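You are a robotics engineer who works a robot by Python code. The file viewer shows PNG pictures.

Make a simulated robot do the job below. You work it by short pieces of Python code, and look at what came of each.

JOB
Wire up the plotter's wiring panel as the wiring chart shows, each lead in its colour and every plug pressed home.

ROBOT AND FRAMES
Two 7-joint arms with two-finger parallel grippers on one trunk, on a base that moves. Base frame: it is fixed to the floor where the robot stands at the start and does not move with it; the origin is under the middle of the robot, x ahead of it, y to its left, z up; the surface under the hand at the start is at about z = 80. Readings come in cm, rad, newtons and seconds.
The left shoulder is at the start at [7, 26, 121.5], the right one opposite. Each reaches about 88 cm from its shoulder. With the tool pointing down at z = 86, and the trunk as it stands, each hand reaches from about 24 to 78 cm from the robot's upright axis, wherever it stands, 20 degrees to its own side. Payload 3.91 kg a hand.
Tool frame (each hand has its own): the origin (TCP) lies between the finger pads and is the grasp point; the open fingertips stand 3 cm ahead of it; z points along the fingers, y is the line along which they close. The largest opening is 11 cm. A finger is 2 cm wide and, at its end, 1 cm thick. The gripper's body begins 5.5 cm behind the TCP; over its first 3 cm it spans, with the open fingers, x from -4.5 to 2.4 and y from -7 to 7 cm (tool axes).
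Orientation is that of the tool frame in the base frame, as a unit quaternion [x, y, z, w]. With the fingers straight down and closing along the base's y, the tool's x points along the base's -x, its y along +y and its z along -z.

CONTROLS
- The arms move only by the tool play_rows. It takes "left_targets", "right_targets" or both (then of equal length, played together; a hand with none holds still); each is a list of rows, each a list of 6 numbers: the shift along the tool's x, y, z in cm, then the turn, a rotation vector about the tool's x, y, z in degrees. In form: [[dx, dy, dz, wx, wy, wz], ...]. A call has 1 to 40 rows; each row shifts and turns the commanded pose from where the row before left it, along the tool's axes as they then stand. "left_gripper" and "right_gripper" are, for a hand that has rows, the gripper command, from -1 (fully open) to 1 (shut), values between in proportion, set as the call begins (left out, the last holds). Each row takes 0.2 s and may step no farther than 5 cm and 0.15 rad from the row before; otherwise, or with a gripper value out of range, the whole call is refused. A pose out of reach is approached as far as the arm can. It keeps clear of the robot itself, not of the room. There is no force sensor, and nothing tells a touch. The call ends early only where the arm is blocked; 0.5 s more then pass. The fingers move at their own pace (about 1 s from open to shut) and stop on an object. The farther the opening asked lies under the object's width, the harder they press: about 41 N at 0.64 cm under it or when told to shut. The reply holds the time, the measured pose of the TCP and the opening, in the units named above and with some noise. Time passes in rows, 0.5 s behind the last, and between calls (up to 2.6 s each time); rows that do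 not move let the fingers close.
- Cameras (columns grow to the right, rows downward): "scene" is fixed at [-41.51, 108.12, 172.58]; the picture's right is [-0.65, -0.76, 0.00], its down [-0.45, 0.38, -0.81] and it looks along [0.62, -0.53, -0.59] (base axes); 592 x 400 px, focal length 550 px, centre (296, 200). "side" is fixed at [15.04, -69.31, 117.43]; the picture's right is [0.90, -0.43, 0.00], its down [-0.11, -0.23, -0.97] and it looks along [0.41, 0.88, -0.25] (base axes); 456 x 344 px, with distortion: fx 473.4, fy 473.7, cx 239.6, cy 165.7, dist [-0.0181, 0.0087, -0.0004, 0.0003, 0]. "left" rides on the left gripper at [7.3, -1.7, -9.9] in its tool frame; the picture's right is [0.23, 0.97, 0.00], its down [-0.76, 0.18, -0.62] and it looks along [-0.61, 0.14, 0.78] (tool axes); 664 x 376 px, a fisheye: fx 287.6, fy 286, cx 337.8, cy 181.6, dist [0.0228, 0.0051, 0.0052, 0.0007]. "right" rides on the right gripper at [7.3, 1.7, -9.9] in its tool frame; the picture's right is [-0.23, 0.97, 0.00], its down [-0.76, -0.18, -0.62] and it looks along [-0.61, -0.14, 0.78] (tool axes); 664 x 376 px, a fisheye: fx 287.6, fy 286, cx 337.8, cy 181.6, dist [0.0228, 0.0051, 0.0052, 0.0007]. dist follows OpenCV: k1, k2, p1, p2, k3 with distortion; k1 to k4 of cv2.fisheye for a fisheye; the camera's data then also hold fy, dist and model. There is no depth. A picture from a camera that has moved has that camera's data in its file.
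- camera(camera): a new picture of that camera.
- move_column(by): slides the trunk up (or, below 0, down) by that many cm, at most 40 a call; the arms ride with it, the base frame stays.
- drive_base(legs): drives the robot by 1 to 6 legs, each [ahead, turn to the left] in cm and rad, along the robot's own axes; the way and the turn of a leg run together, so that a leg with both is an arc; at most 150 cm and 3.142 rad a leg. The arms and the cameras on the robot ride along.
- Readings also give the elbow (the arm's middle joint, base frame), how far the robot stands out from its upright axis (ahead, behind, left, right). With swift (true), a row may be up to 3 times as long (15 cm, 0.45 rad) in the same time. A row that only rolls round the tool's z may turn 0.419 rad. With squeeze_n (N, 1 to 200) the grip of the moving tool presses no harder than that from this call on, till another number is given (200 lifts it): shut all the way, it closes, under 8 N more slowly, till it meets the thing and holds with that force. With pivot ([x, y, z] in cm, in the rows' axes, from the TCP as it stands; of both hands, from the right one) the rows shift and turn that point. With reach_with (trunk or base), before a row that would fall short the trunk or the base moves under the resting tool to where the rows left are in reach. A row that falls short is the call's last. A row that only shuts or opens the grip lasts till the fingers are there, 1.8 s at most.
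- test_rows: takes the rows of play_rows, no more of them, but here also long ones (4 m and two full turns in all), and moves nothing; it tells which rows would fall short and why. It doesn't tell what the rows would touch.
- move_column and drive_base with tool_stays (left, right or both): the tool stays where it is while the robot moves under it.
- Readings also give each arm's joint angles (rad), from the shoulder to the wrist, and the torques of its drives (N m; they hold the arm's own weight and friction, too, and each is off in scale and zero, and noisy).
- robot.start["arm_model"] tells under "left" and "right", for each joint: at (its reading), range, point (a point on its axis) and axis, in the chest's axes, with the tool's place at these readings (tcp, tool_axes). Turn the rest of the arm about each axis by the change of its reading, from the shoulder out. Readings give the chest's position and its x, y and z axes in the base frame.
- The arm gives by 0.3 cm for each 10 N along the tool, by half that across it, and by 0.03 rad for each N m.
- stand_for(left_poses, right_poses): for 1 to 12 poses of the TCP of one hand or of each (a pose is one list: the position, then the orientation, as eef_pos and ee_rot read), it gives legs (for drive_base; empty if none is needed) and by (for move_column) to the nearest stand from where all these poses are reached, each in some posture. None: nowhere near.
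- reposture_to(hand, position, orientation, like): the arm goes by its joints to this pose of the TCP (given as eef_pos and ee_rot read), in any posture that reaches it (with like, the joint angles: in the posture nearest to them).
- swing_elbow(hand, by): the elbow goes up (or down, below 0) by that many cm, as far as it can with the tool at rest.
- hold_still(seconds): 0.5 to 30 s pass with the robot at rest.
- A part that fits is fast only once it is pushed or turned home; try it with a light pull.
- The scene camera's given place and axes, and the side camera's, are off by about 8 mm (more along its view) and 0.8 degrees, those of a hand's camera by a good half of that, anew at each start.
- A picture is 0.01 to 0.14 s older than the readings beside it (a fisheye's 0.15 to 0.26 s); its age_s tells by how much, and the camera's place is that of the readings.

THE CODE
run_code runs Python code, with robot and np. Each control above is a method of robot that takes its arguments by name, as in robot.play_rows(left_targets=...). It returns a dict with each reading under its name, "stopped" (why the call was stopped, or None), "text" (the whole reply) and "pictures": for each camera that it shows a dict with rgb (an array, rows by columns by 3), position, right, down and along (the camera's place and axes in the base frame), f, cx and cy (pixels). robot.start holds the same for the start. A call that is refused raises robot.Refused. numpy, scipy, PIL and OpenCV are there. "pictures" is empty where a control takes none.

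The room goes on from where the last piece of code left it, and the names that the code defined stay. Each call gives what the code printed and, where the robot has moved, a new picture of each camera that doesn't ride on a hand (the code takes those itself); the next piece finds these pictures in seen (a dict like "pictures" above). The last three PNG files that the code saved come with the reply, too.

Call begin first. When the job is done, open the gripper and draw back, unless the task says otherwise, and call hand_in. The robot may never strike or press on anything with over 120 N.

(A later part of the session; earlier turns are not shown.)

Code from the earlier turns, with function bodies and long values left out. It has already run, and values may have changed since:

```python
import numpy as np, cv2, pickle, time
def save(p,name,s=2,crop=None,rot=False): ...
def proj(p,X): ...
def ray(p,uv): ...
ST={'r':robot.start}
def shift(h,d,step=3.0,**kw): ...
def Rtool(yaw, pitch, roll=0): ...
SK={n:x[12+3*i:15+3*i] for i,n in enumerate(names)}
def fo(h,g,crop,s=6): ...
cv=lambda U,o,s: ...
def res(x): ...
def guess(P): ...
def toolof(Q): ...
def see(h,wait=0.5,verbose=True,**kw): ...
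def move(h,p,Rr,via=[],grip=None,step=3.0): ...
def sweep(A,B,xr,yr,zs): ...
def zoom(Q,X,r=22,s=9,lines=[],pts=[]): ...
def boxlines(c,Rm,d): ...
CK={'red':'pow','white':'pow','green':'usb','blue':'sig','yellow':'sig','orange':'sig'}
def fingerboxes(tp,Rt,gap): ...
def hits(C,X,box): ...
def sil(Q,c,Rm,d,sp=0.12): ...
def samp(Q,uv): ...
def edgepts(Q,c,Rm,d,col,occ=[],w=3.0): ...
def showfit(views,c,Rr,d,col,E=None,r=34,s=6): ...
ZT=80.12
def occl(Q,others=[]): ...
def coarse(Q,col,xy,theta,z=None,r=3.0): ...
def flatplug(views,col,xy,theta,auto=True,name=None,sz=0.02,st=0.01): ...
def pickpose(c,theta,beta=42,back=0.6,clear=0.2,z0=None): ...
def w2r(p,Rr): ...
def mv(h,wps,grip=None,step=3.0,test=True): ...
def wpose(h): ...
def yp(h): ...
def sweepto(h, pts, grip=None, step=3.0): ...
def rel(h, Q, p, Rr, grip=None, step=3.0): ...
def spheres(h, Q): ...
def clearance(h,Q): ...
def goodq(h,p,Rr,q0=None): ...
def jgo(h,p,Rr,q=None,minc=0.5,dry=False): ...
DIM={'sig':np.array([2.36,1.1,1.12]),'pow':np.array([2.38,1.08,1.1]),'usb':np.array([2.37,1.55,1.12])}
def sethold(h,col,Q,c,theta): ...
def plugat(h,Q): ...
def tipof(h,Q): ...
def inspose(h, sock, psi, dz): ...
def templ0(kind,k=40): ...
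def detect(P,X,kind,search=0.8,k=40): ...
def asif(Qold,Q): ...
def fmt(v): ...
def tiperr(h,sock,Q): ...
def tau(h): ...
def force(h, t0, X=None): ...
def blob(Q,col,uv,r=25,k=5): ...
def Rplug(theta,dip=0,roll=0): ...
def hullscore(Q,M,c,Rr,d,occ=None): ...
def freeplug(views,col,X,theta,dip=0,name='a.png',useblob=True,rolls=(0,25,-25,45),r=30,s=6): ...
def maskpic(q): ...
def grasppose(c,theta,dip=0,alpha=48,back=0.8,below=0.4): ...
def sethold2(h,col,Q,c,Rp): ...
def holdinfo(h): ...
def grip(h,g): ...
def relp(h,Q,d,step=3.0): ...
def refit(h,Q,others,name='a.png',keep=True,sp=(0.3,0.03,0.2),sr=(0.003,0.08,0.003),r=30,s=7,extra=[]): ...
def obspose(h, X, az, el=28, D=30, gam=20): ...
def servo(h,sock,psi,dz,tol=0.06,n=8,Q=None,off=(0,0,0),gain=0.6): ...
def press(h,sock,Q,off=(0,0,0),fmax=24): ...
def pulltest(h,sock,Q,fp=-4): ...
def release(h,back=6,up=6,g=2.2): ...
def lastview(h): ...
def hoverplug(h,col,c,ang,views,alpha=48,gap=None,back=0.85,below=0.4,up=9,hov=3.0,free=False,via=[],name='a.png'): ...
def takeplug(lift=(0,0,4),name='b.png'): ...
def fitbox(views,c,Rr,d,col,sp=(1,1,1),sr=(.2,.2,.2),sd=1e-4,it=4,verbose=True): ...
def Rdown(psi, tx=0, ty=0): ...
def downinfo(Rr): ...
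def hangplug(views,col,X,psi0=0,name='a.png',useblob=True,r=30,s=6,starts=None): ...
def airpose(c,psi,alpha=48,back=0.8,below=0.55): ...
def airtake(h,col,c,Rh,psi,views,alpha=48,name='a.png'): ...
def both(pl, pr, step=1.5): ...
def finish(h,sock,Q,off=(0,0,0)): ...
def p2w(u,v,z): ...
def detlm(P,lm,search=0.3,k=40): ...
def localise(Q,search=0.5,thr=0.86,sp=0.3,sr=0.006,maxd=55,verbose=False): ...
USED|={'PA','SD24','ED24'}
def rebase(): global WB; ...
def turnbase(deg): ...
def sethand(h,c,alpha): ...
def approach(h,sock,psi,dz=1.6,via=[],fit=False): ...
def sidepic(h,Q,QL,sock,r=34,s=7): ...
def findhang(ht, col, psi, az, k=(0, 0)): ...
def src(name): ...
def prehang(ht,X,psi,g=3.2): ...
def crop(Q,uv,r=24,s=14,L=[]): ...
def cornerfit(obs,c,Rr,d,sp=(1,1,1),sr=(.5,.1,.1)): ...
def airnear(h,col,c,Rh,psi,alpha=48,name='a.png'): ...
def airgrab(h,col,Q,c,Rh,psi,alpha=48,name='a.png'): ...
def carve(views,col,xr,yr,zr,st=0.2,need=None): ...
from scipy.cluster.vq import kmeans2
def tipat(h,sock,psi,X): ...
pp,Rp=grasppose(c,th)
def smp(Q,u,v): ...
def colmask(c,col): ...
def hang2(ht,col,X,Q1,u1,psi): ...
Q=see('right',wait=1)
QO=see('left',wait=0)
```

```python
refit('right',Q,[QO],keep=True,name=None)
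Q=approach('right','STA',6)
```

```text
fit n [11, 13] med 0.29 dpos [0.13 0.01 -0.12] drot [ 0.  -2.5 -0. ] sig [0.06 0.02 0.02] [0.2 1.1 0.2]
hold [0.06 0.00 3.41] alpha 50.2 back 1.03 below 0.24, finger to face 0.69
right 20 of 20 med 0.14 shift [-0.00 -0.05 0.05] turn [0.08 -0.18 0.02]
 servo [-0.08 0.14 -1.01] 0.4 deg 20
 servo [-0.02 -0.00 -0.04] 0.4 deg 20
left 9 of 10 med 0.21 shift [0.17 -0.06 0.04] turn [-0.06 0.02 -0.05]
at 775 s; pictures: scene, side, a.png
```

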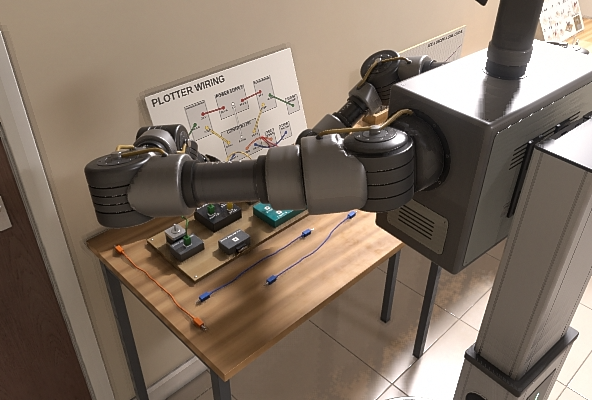

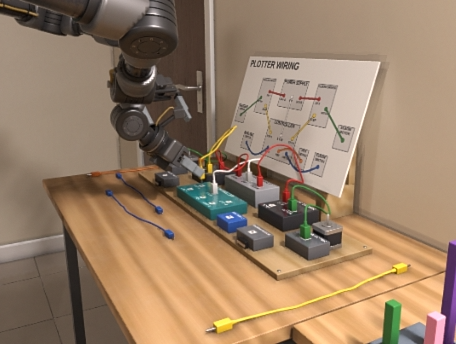

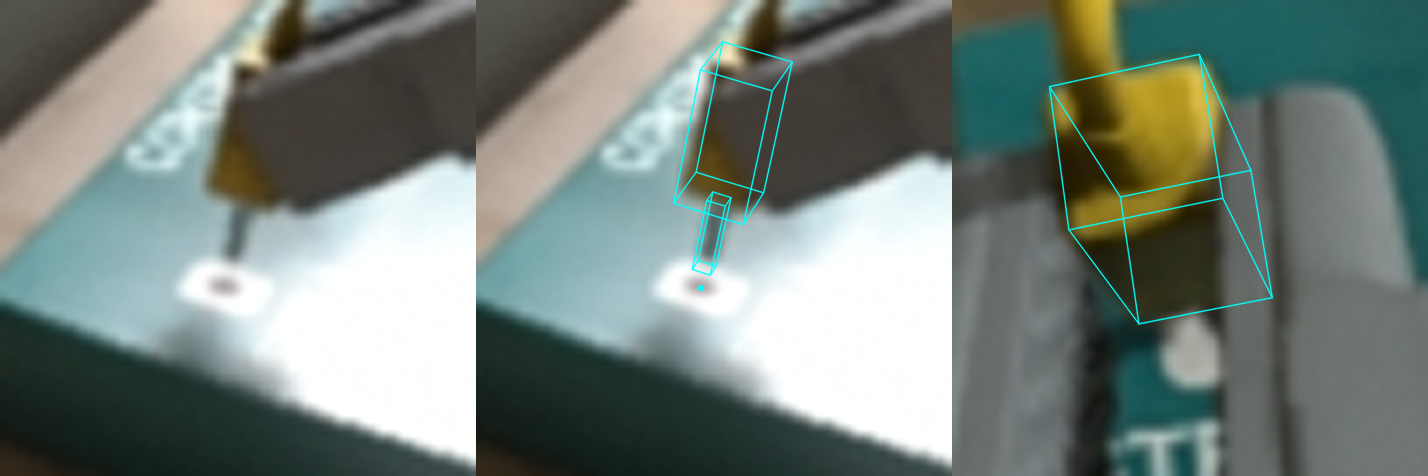

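```python
Q,ok=finish('right','STA',Q)
```

```text
press [-0.04 -0.02 0.11] F [-0.1 -0.2 -0.1] 1.05 20
 press [0.05 0.08 -0.09] F [ 0.6 -0.6 -0.2] 1.05 19
 press [0.01 0.01 -0.35] F [-0.4 -2.   2.9] 1.05 19
 press [0.01 0.01 -0.52] F [-2.  -3.1  6.5] 1.05 19
 press [0.02 0.01 -0.81] F [-0.9 -1.7  5.5] 1.05 17
 press [0.02 0.01 -0.92] F [ 0.  -0.7 10. ] 1.05 17
 press [0.02 0.01 -1.06] F [-0.5  0.3 15.2] 1.05 17
 press [0.03 0.01 -1.43] F [ 1.1  0.1 13.9] 1.05 17
 press [0.04 0.02 -1.46] F [ 1.1  0.7 19.6] 1.05 17
left 10 of 12 med 0.16 shift [0.03 -0.00 -0.04] turn [-0.17 -0.08 0.00]
 pull [0.03 0.02 -1.46] F [-0.3  1.2  8.4]
 pull [0.02 0.01 -1.46] F [ 1.2  1.2 -4.9]
HOME
at 787 s; pictures: scene, side, a.png
```

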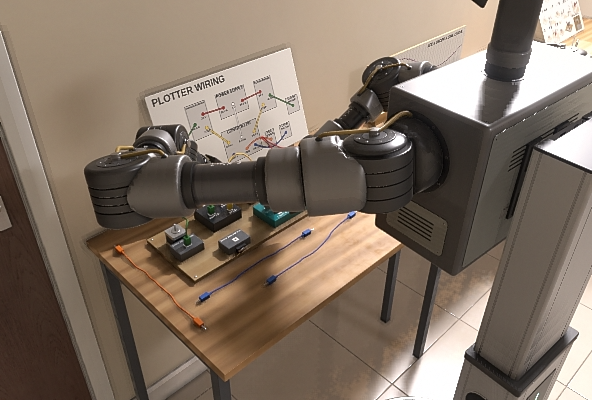

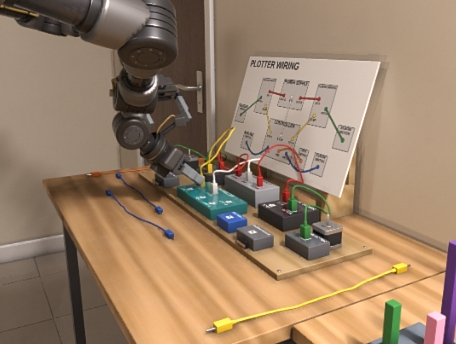

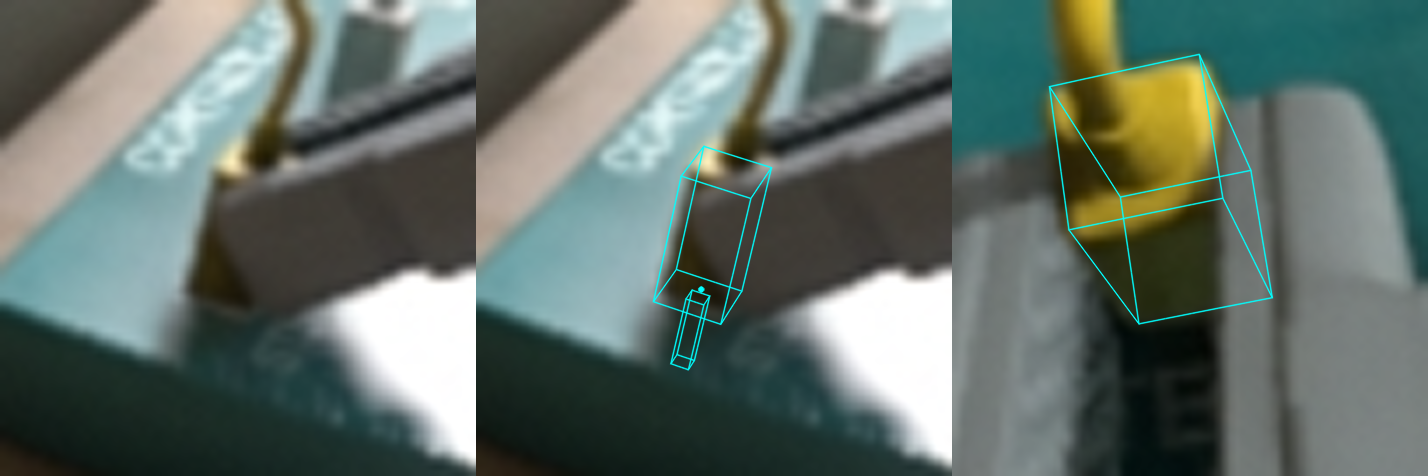

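```python
USED.add('STA');release('right',back=7,up=7)
QO=see('left');save(QO,'c.png',rot=True)
grip('right',11);jgo('right',[46,14,106],Rtool(165,-15))
jgo('left',[44,56,108],Rtool(200,-15))
turnbase(-12)
jgo('right',[41,-14,96],Rtool(170,0))
Qt=see('right');save(Qt,'a.png')
c,th=flatplug([Qt],'yellow',(37.5,-17.7),184,name='b.png')
pp,Rp=grasppose(c,th);jgo('right',pp+[0,0,9],Rp,dry=True)
```

```text
left 10 of 14 med 0.25 shift [0.15 -0.04 0.01] turn [-0.09 0.05 0.02]
jgo right [ 1.971  0.266 -2.166  1.986 -1.071 -0.076  0.34 ] m 0.40 {'table': np.float64(15.7), 'panel': np.float64(8.8), 'chart': np.float64(21.0), 'pegs': np.float64(40.4), 'other': np.float64(10.1)}
jgo left [ 2.046  0.551 -2.205  2.141 -1.122 -0.104  0.277] m 0.34 {'table': np.float64(16.6), 'panel': np.float64(9.8), 'chart': np.float64(15.9), 'pegs': np.float64(74.6), 'other': np.float64(24.2)}
[-5.67, 29.5, -0.214]
left 18 of 18 med 0.10 shift [0.04 -0.03 -0.05] turn [-0.00 0.03 -0.04]
right 23 of 24 med 0.07 shift [-0.09 -0.01 0.05] turn [0.07 -0.01 0.02]
left 17 of 17 med 0.08 shift [0.06 0.03 -0.06] turn [-0.02 0.04 -0.03]
right 23 of 24 med 0.07 shift [-0.06 0.05 0.04] turn [0.07 -0.02 0.04]
WB [0.    0.    0.006] [-0.053  0.103 -0.   ]
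jgo right [ 1.689  0.639 -2.137  1.587 -1.074  0.088 -0.666] m 0.39 {'table': np.float64(12.3), 'panel': np.float64(11.4), 'chart': np.float64(30.7), 'pegs': np.float64(15.2), 'other': np.float64(25.9)}
right 12 of 12 med 0.06 shift [0.05 -0.09 0.05] turn [0.05 -0.04 0.08]
fit n [39] med 0.10 dpos [0.22 0.13 -0.00] drot [-0.  -0.  -0.9] sig [0.03 0.01 0.02] [0.6 0.6 1. ]
plug [ 37.509 -16.908  80.72 ] theta 183.8 rise 0.0
Traceback (most recent call last):
  File "code120", line 9, in <module>
    pp,Rp=grasppose(c,th);jgo('right',pp+[0,0,9],Rp,dry=True)
                          ~~~^^^^^^^^^^^^^^^^^^^^^^^^^^^^^^^^
Exception: no posture [ 1.157 -0.028  2.578  0.153 -1.152  1.967 -1.476] 0.00 -0.01
at 800 s; pictures: scene, side, c.png, a.png, b.png
```

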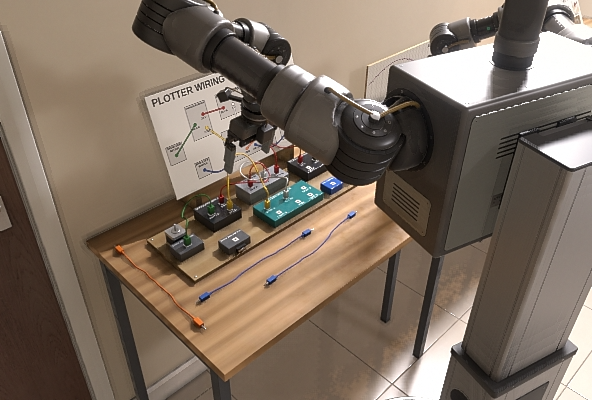

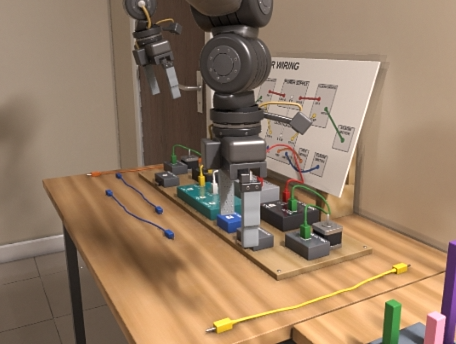

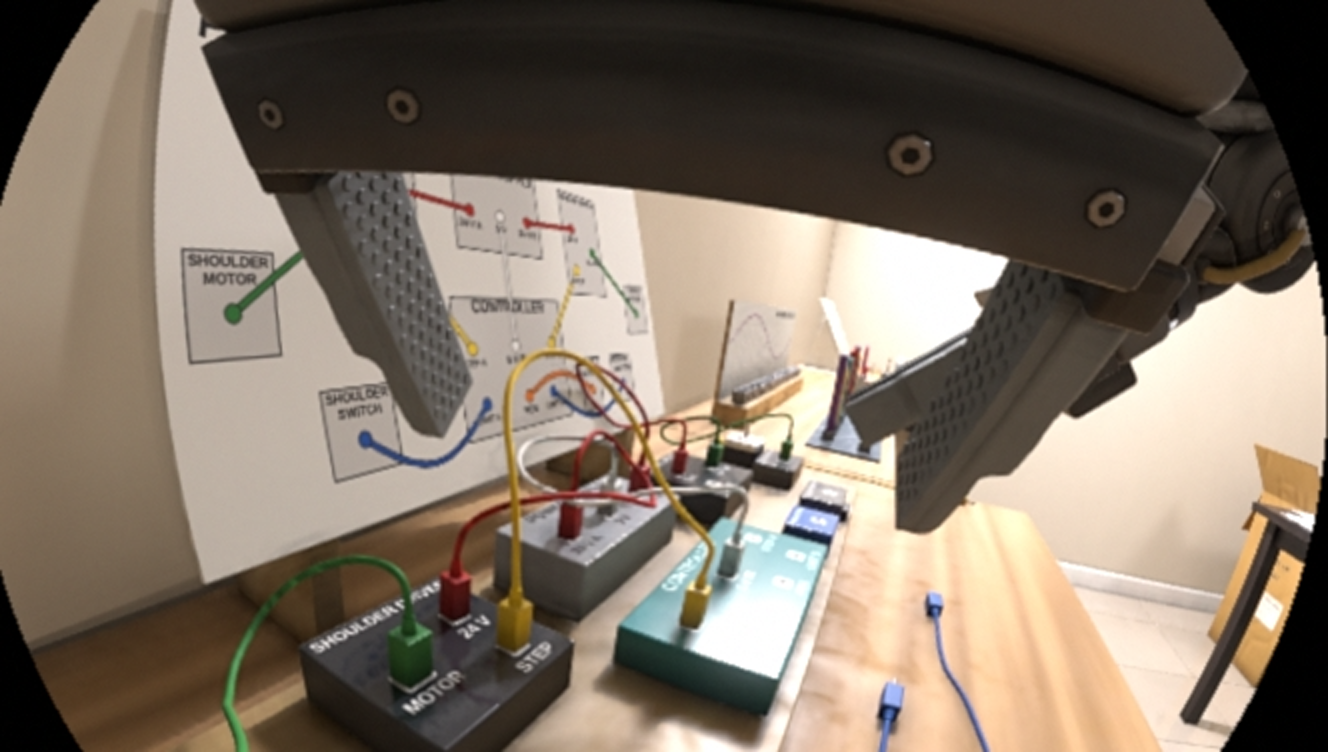

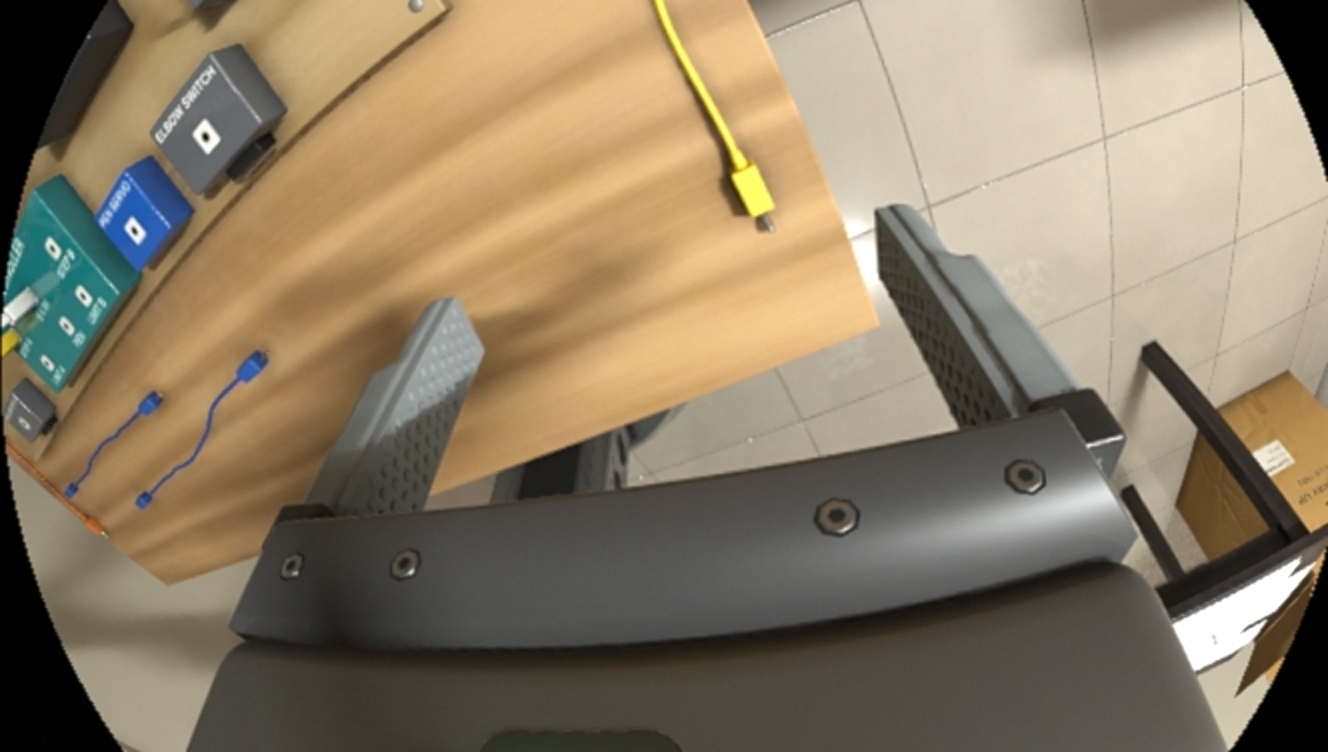

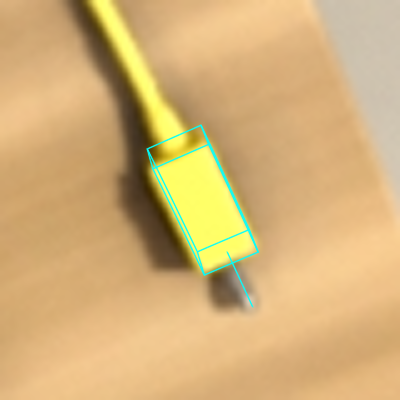

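```python
def topgrab(h,col,c,th,views):
    grip(h,2.8);Rt=Rtool(th,0);p=np.array([c[0],c[1],ZT+3.15])
    mv(h,[(p+[0,0,4],Rt)],step=2);Q=see(h);V=[(q,occl(q)) for q in [Q]+views]
    c2,R2,d,E=fitbox(V,c,Rplug(th),DIM[CK[col]],col,sp=(.2,.2,.02),sr=(.01,.01,.1),it=4);save(showfit(V,c2,R2,d,col,r=36,s=5),'b.png',1)
    p[:2]=c2[:2];rel(h,Q,p+[0,0,0.8],Rt,step=1.2);Q=see(h,verbose=False);rel(h,Q,p,Rt,step=0.6);g=grip(h,0);print('gap',g);return g
g=topgrab('right','yellow',c,th,[Qt])
assert 0.9<g<1.25
z0=wpose('right')[0][2];print(z0)
sweepto('right',[([37.8,-16.9,z0+1.2],184,0),([38.5,-13,z0+1.2],150,0),([40.5,-6,z0+1.2],112,0),([40.5,-6,z0+0.05],112,0)],step=1.0)
grip('right',2.8);shift('right',[0,0,5],step=1.5);grip('right',11)
sweepto('right',[([40,-8,95],135,0)])
Qt=see('right');save(Qt,'a.png')
c,th=flatplug([Qt],'yellow',(40.5,-6),115,name='b.png')
pp,Rp=grasppose(c,th);jgo('right',pp+[0,0,9],Rp,dry=True);jgo('right',pp,Rp,dry=True)
```

```text
right no marks seen
fit n [36, 47] med 0.49 dpos [-0.01 -0.10 0.00] drot [-0.3  0.  -1.2] sig [0.02 0.01 0.02] [0.5 0.6 0.8]
gap 1.07
83.27999999999999
right 20 of 20 med 0.10 shift [0.06 -0.14 0.16] turn [-0.04 -0.02 0.08]
fit n [56] med 0.20 dpos [0.20 -0.02 -0.00] drot [-0.3  0.   2.7] sig [0.03 0.01 0.02] [0.5 0.6 0.8]
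plug [40.298 -5.803 80.718] theta 130.2 rise -0.0
jgo right [ 1.487  0.26  -2.438  0.779 -1.103  1.23  -0.388] m 0.13 {'table': np.float64(6.7), 'panel': np.float64(7.2), 'chart': np.float64(26.9), 'pegs': np.float64(10.1), 'other': np.float64(40.2)}
Traceback (most recent call last):
  File "code121", line 14, in <module>
    pp,Rp=grasppose(c,th);jgo('right',pp+[0,0,9],Rp,dry=True);jgo('right',pp,Rp,dry=True)
                                                              ~~~^^^^^^^^^^^^^^^^^^^^^^^^
Exception: no posture [ 1.28   0.174 -2.623  0.527 -0.676  1.373 -0.129] 0.00 -0.06
at 815 s; pictures: scene, side, a.png, b.png
```

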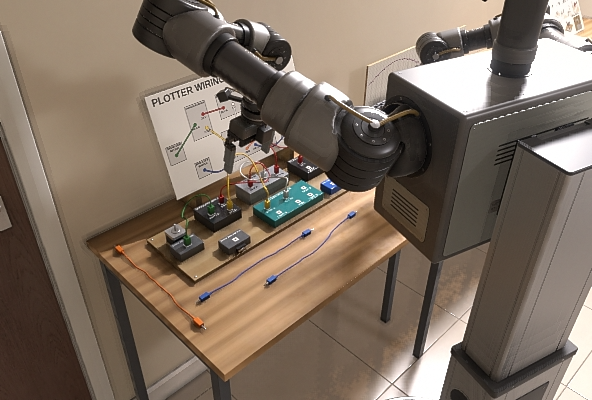

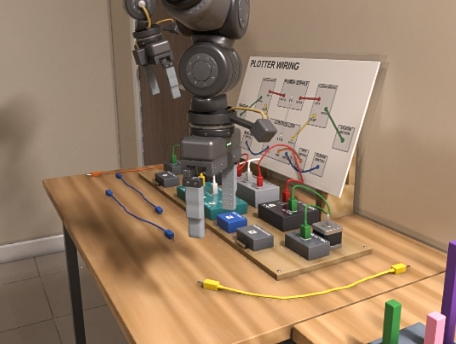

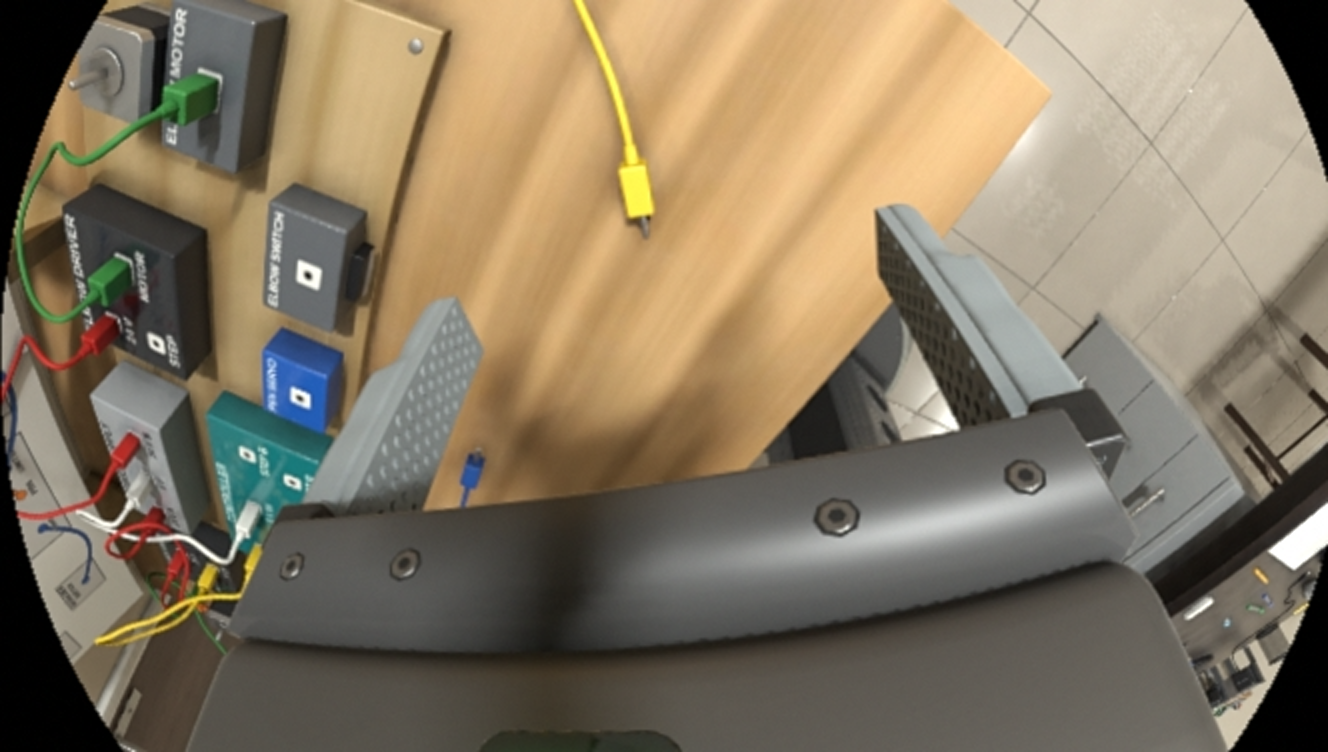

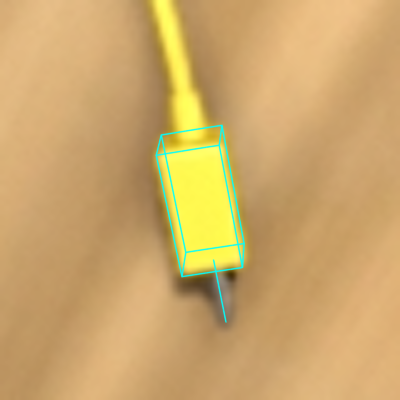

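```python
for xy,t in[((32,-2),118),((32,-2),128),((30,0),120)]:
    pp,Rp=grasppose([*xy,80.7],t)
    try: jgo('right',pp,Rp,dry=True)
    except Exception as e: print(xy,t,e)
g=topgrab('right','yellow',c,th,[Qt])
assert 0.9<g<1.25
z0=wpose('right')[0][2];print(z0)
sweepto('right',[([40.2,-5.8,z0+1.2],th,0),([35,-4.5,z0+1.2],115,0),([32,-2,z0+1.2],95,0),([32,-2,z0+0.05],95,0)],step=1.0)
grip('right',2.8);shift('right',[0,0,5],step=1.5);grip('right',11)
sweepto('right',[([32,-4,95],135,0)])
Qt=see('right');save(Qt,'a.png')
c,th=flatplug([Qt],'yellow',(32,-2),110,name='b.png')
pp,Rp=grasppose(c,th);jgo('right',pp+[0,0,9],Rp,dry=True);jgo('right',pp,Rp,dry=True)
```

```text
jgo right [ 1.263  0.595 -2.012  1.26  -0.913  0.665 -0.001] m 0.55 {'table': np.float64(-0.1), 'panel': np.float64(7.9), 'chart': np.float64(35.2), 'pegs': np.float64(16.0), 'other': np.float64(40.2)}
jgo right [ 1.299  0.486 -2.103  1.158 -0.991  0.747 -0.175] m 0.46 {'table': np.float64(-0.1), 'panel': np.float64(7.6), 'chart': np.float64(34.5), 'pegs': np.float64(15.2), 'other': np.float64(40.2)}
jgo right [ 1.251  0.612 -1.993  1.369 -0.902  0.591  0.038] m 0.56 {'table': np.float64(-0.1), 'panel': np.float64(9.1), 'chart': np.float64(35.2), 'pegs': np.float64(17.3), 'other': np.float64(40.2)}
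right 12 of 12 med 0.09 shift [-0.00 -0.07 0.09] turn [-0.11 0.04 0.06]
fit n [56, 56] med 0.18 dpos [0.00 0.02 -0.00] drot [-0.3  0.  -0.1] sig [0.02 0.01 0.02] [0.5 0.6 0.5]
gap 1.06
83.28999999999999
right 21 of 22 med 0.09 shift [0.05 -0.19 0.16] turn [0.01 0.05 0.06]
fit n [56] med 0.33 dpos [0.23 0.04 0.00] drot [ 0.  -0.   0.9] sig [0.03 0.01 0.02] [0.6 0.6 0.9]
plug [31.825 -1.885 80.722] theta 115.5 rise 0.0
jgo right [ 1.443  0.727 -2.002  1.551 -0.917  0.637  0.204] m 0.55 {'table': np.float64(8.6), 'panel': np.float64(12.6), 'chart': np.float64(34.1), 'pegs': np.float64(19.1), 'other': np.float64(38.2)}
jgo right [ 1.246  0.624 -1.985  1.297 -0.891  0.632  0.047] m 0.58 {'table': np.float64(-0.0), 'panel': np.float64(8.6), 'chart': np.float64(31.9), 'pegs': np.float64(16.5), 'other': np.float64(38.2)}
at 829 s; pictures: scene, side, a.png, b.png
```

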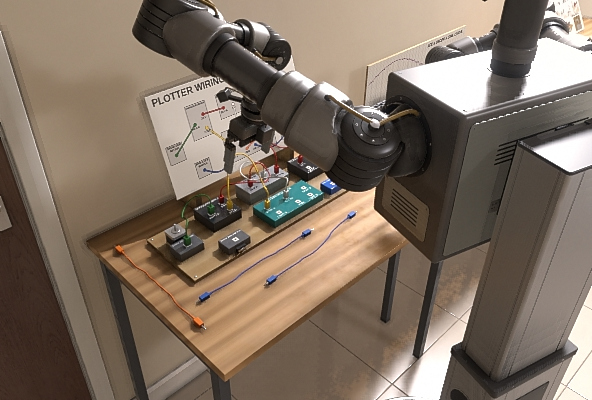

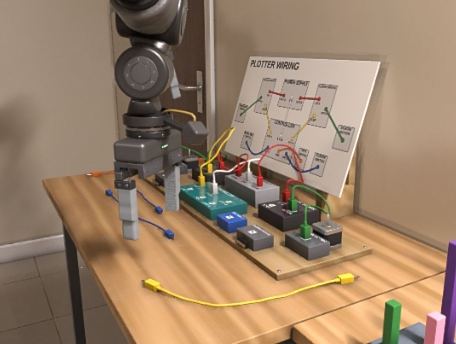

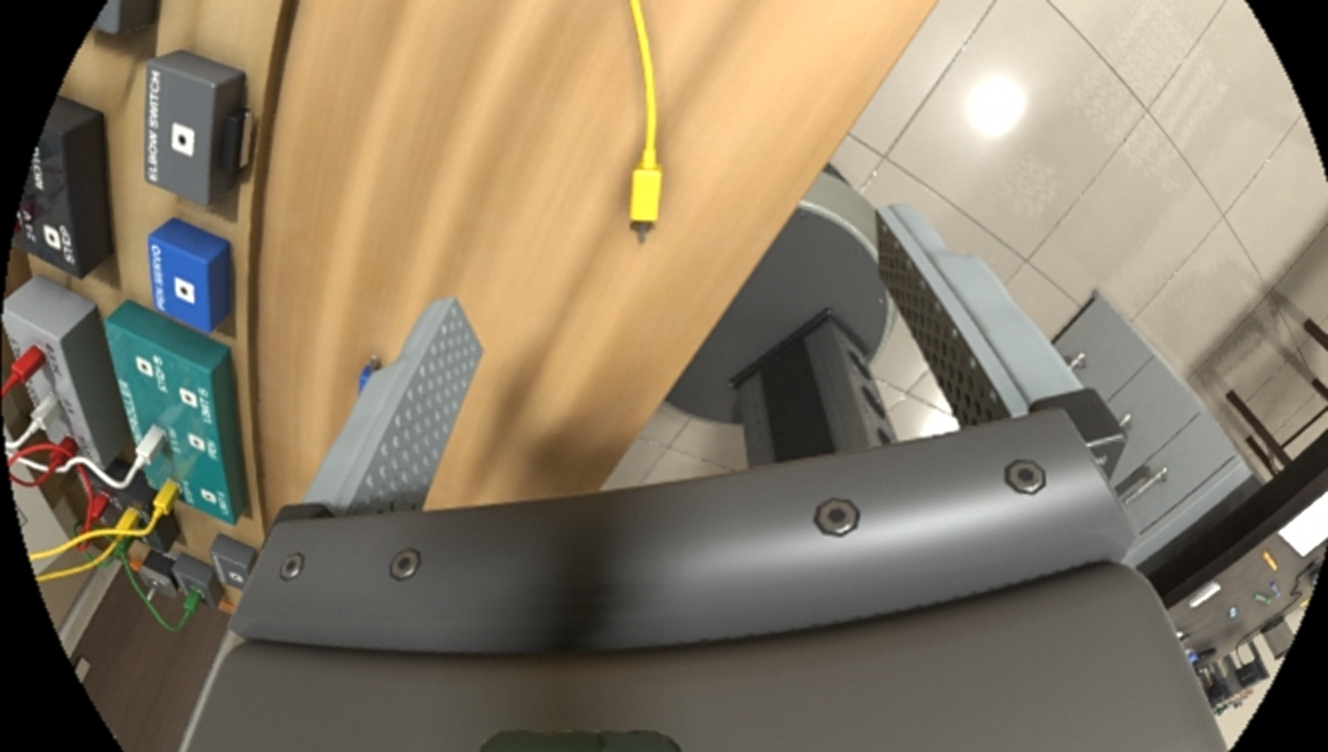

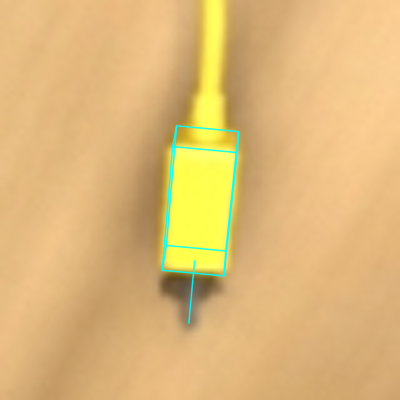

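```python
Q=hoverplug('right','yellow',c,(th,0,0),[Qt])
assert np.linalg.norm(ST['G']['c']-c)<0.35
Qu=takeplug()
```

```text
jgo right [ 1.444  0.727 -2.003  1.549 -0.917  0.638  0.202] m 0.55 {'table': np.float64(8.6), 'panel': np.float64(12.6), 'chart': np.float64(34.3), 'pegs': np.float64(19.1), 'other': np.float64(38.2)}
right no marks seen
fit n [45, 56] med 0.52 dpos [-0.03 -0.07 -0.01] drot [-0.7  0.2 -2.1] sig [0.03 0.01 0.02] [0.5 0.5 0.6]
plug [31.90 -1.88 80.72] [113.4   0.2  -0.7]
at grasp [-0.13 0.13 0.03]
gap 1.06
hold [0.24 -0.01 3.11] alpha 47.6 back 0.68 below 0.39, finger to face 0.41
gap 1.06
at 839 s; pictures: scene, side, a.png, b.png
```

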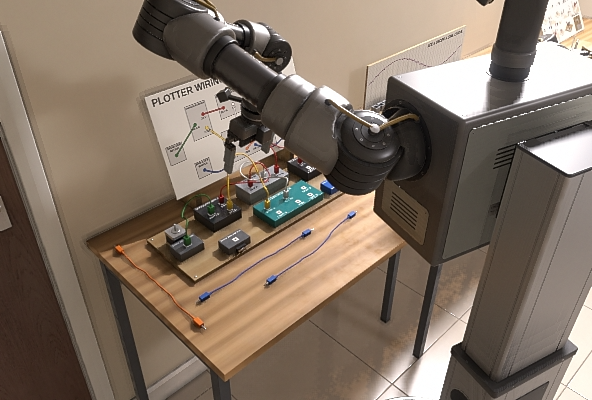

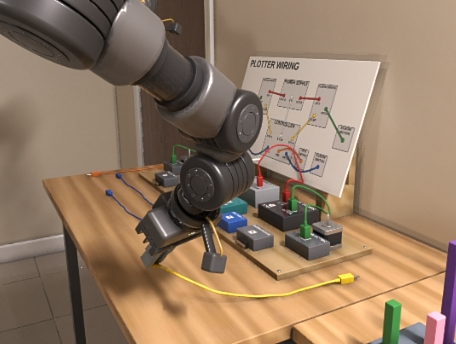

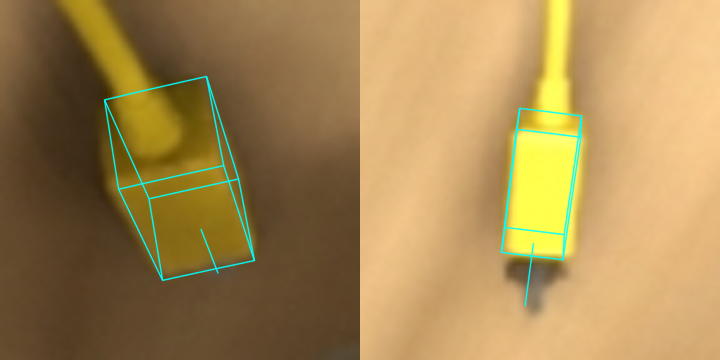

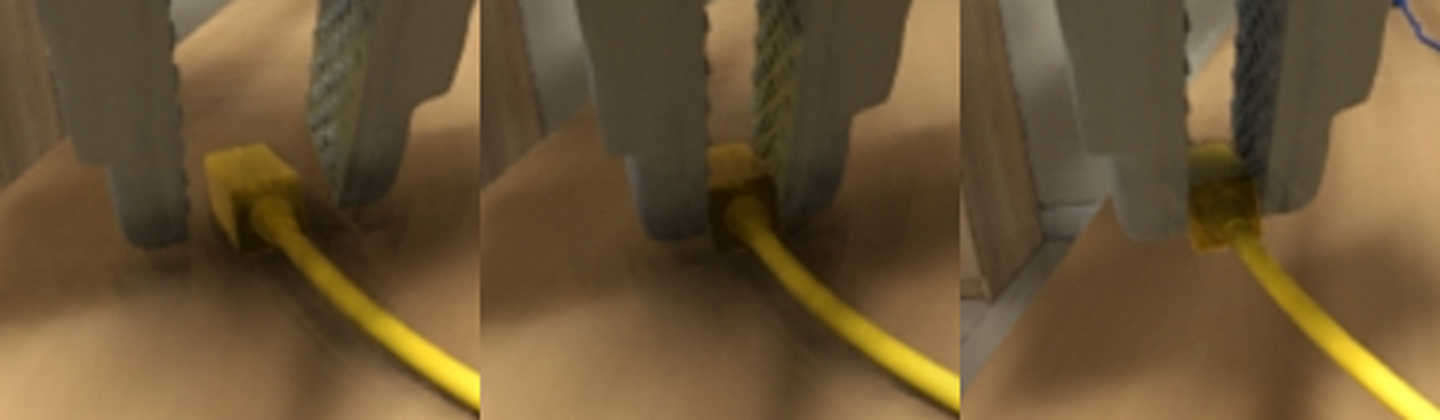

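```python
sweepto('right',[([34,-6,95],118,36),([37,-10,104],128,22),([41,-12,114],145,2),([43,-9,122],160,-12),([45,5,124],175,-22),([46,19,124],182,-25)],step=1.7)
QH=see('right',wait=3);save(QH,'b.png');QL=see('left',wait=0);save(QL,'a.png')
def loop(views,col,xr,yr,zr,k=14):
    P=carve(views,col,xr,yr,zr,st=0.25);cc,_=kmeans2(P,k,minit='++',seed=0);print(col,len(P));print(cc[np.argsort(cc[:,1])].round(1).tolist())
loop([QO,QH,QL],'yellow',(52,72),(28,50),(87,104))
```

```text
right 19 of 20 med 0.06 shift [-0.01 -0.02 -0.02] turn [0.03 -0.01 0.06]
left 17 of 17 med 0.11 shift [0.03 -0.16 -0.06] turn [0.00 -0.04 -0.03]
yellow 202
[[58.2, 34.7, 91.3], [59.2, 34.8, 92.7], [59.8, 34.9, 93.6], [56.1, 35.0, 90.0], [55.5, 35.0, 89.4], [54.5, 35.8, 87.1], [63.4, 36.0, 96.9], [60.5, 43.7, 90.8], [60.2, 43.8, 87.3], [60.2, 43.9, 88.5], [60.2, 43.9, 89.6], [59.5, 44.3, 87.2], [60.0, 44.3, 87.4], [59.8, 44.4, 88.4]]
at 852 s; pictures: scene, side, b.png, a.png
```

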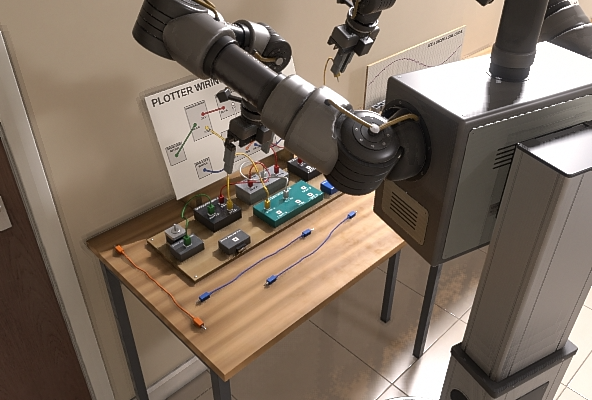

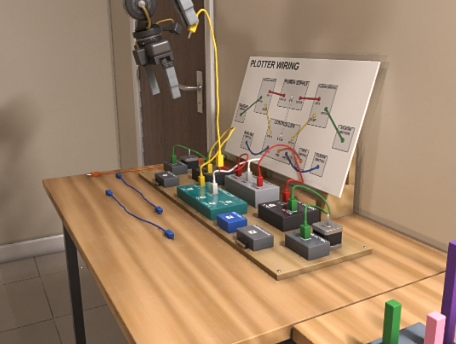

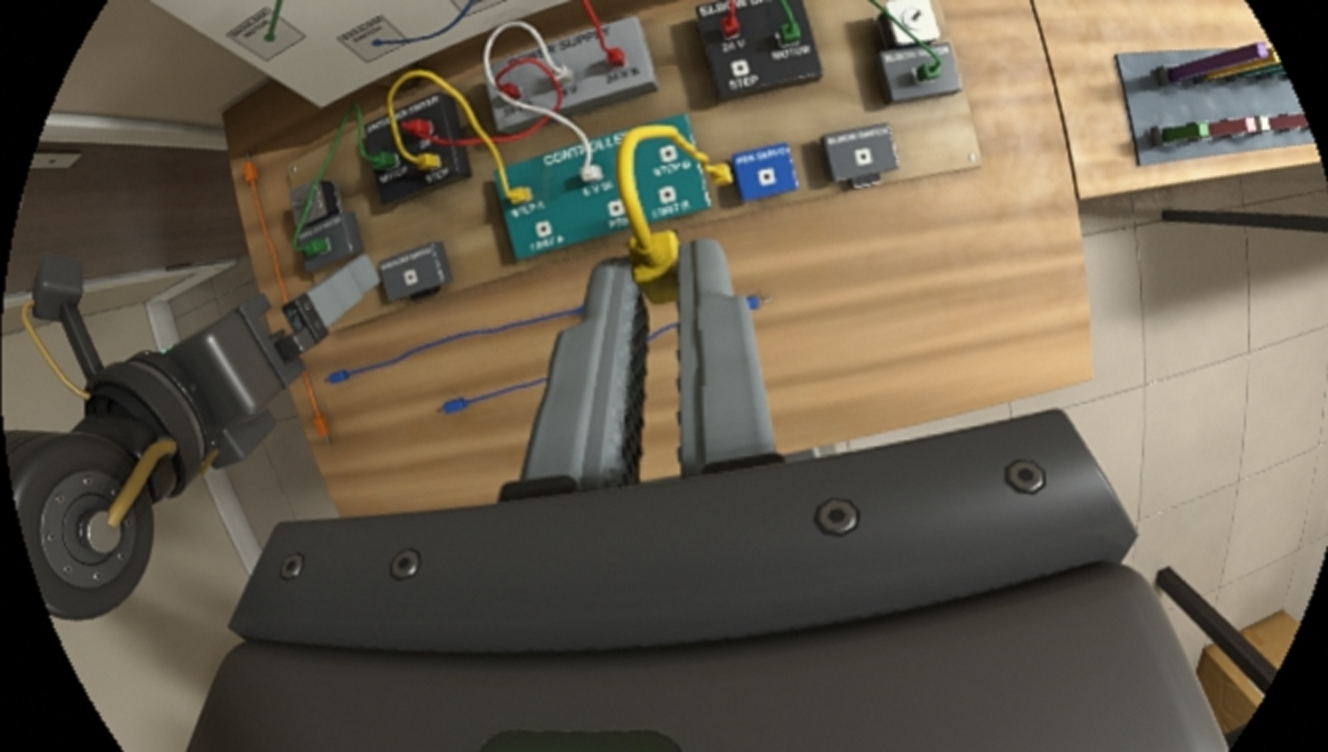

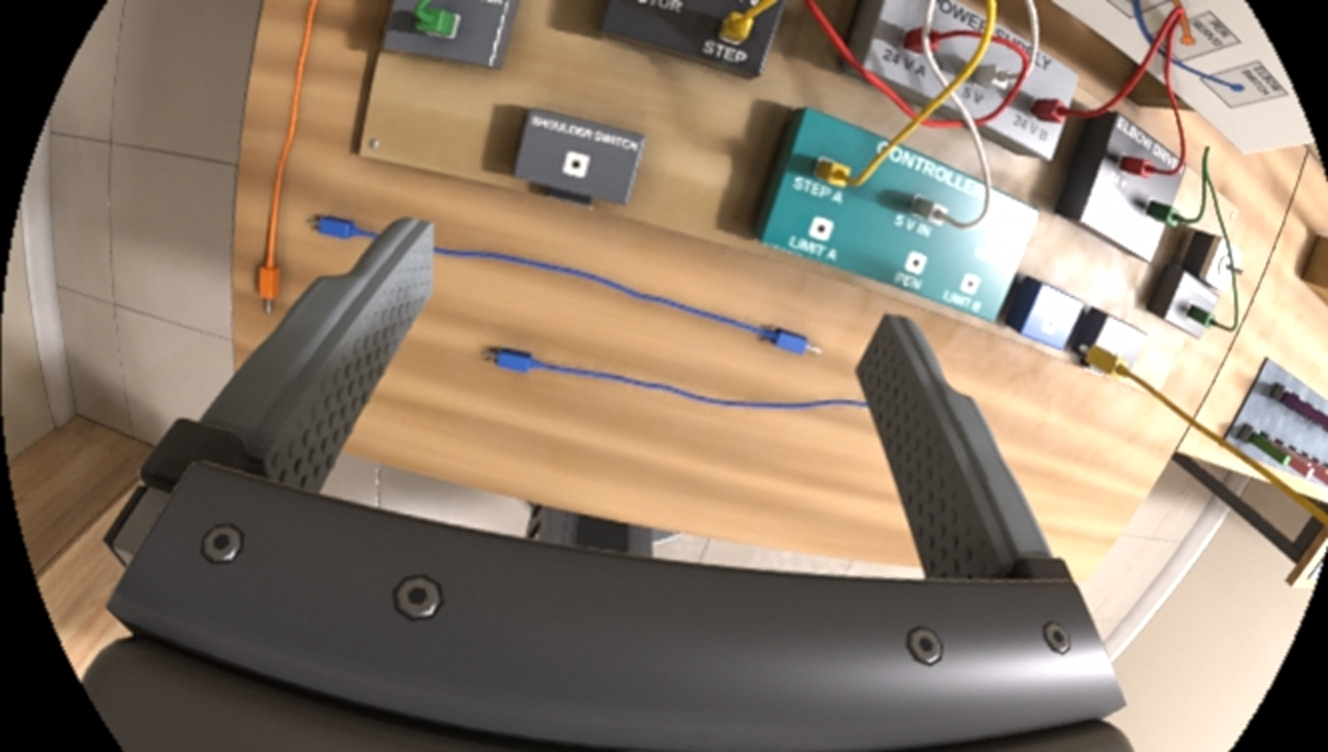

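```python
def hang1(ht,col,az,k=(5.0,-0.8)):
    hh='left' if ht=='right' else 'right';QH=see(hh,wait=0);c,Rr=plugat(hh,QH);y=np.radians(yp(hh)[1]-180)
    X=c+[k[0]*np.cos(y)-k[1]*np.sin(y),k[0]*np.sin(y)+k[1]*np.cos(y),-26.6]
    grip(ht,11);jgo(ht,*obspose(ht,X,az,el=15,D=28,gam=22))
    Q1=see(ht,wait=1.5);QH=see(hh,wait=0);save(Q1,'c.png',rot=True)
    u1=blob(Q1,col,proj(Q1,X),r=26);r_=ray(Q1,u1);X2=Q1['position']+r_*((X-Q1['position'])@r_);print('guess',fmt(X),'seen',fmt(X2));return X2,Q1,u1
X,Q1,u1=hang1('left','yellow',-72)
c,Rh=hang2('left','yellow',X,Q1,u1,-14)
```

```text
right 19 of 20 med 0.06 shift [-0.02 -0.02 -0.02] turn [0.03 -0.02 0.06]
jgo left [ 1.072  0.913 -1.312  2.044 -0.617 -0.234  1.331] m 0.47 {'table': np.float64(19.2), 'panel': np.float64(12.4), 'chart': np.float64(19.5), 'pegs': np.float64(57.7), 'other': np.float64(11.9)}
left 11 of 11 med 0.18 shift [0.15 -0.06 0.07] turn [-0.15 0.08 0.04]
right 18 of 18 med 0.09 shift [-0.05 0.03 -0.01] turn [-0.02 -0.05 0.06]
guess [52.43 18.42 94.45] seen [52.21 18.44 94.15]
jgo left [ 1.698 -0.282 -2.304  1.899 -1.33  -0.81   0.742] m 0.12 {'table': np.float64(8.6), 'panel': np.float64(6.0), 'chart': np.float64(19.6), 'pegs': np.float64(45.4), 'other': np.float64(-0.2)}
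Traceback (most recent call last):
  File "code125", line 8, in <module>
    c,Rh=hang2('left','yellow',X,Q1,u1,-14)
         ~~~~~^^^^^^^^^^^^^^^^^^^^^^^^^^^^^
  File "code113", line 2, in hang2
    Q2=prehang(ht,X,psi);save(Q2,'b.png')
  File "code95", line 4, in prehang
    jgo(ht,X-8*dd+[0,0,2.5],Rtool(180+psi,-48),minc=0)
    ~~~^^^^^^^^^^^^^^^^^^^^^^^^^^^^^^^^^^^^^^^^^^^^^^^
Exception: too close
at 859 s; pictures: scene, side, c.png
```

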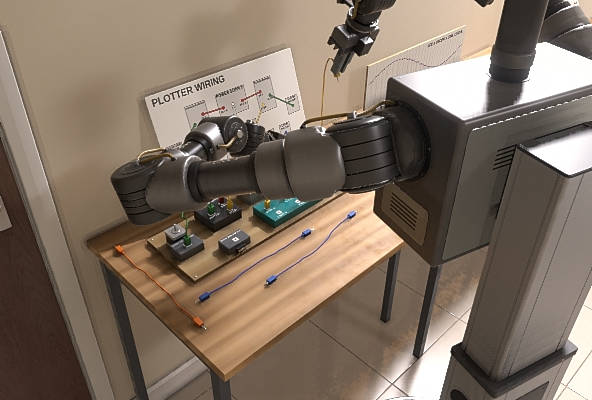

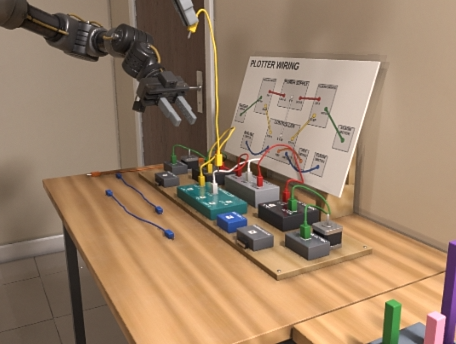

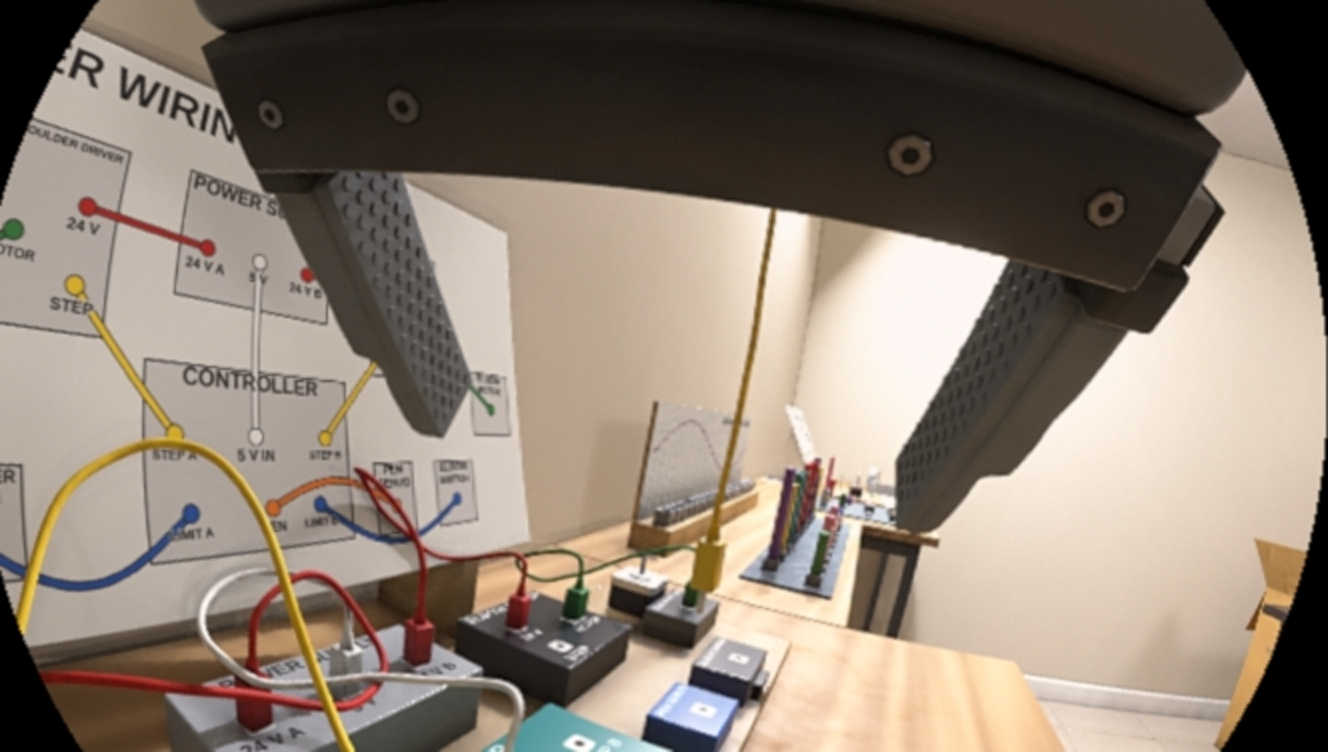

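```python
def prehang(ht,X,psi,g=3.2):
    grip(ht,g);dd=np.array([np.cos(np.radians(psi)),np.sin(np.radians(psi)),0])
    for b,u,pt in[(8,2.5,-48),(7,1.5,-50),(7,1.0,-54),(6.5,0.5,-56)]:
        try: jgo(ht,X-b*dd+[0,0,u],Rtool(180+psi,pt),minc=1.0);break
        except Exception as e: print(e)
    else: raise Exception('no way')
    return see(ht,wait=1.5)
c,Rh=hang2('left','yellow',X,Q1,u1,-20)
```

```text
jgo left [ 1.678 -0.178 -2.273  1.955 -1.264 -0.918  0.557] m 0.20 {'table': np.float64(9.4), 'panel': np.float64(6.0), 'chart': np.float64(19.6), 'pegs': np.float64(46.8), 'other': np.float64(2.5)}
left 23 of 24 med 0.10 shift [0.09 -0.09 0.10] turn [-0.01 0.04 -0.07]
[52.171 18.766 94.273] [array([0.5, 0.5]), array([0.2, 1.1])]
fit n [43, 47] med 0.24 dpos [0.01 0.05 0.12] drot [12.5 -6.2  1.4] sig [0.02 0.01 0.01] [1.6 0.9 0.9]
plug [51.99 19.01 94.45] psi,lean [ 4.7 -3.4 -0.5] coarse [-73.   5.   2.]
at 863 s; pictures: scene, side, b.png, a.png
```

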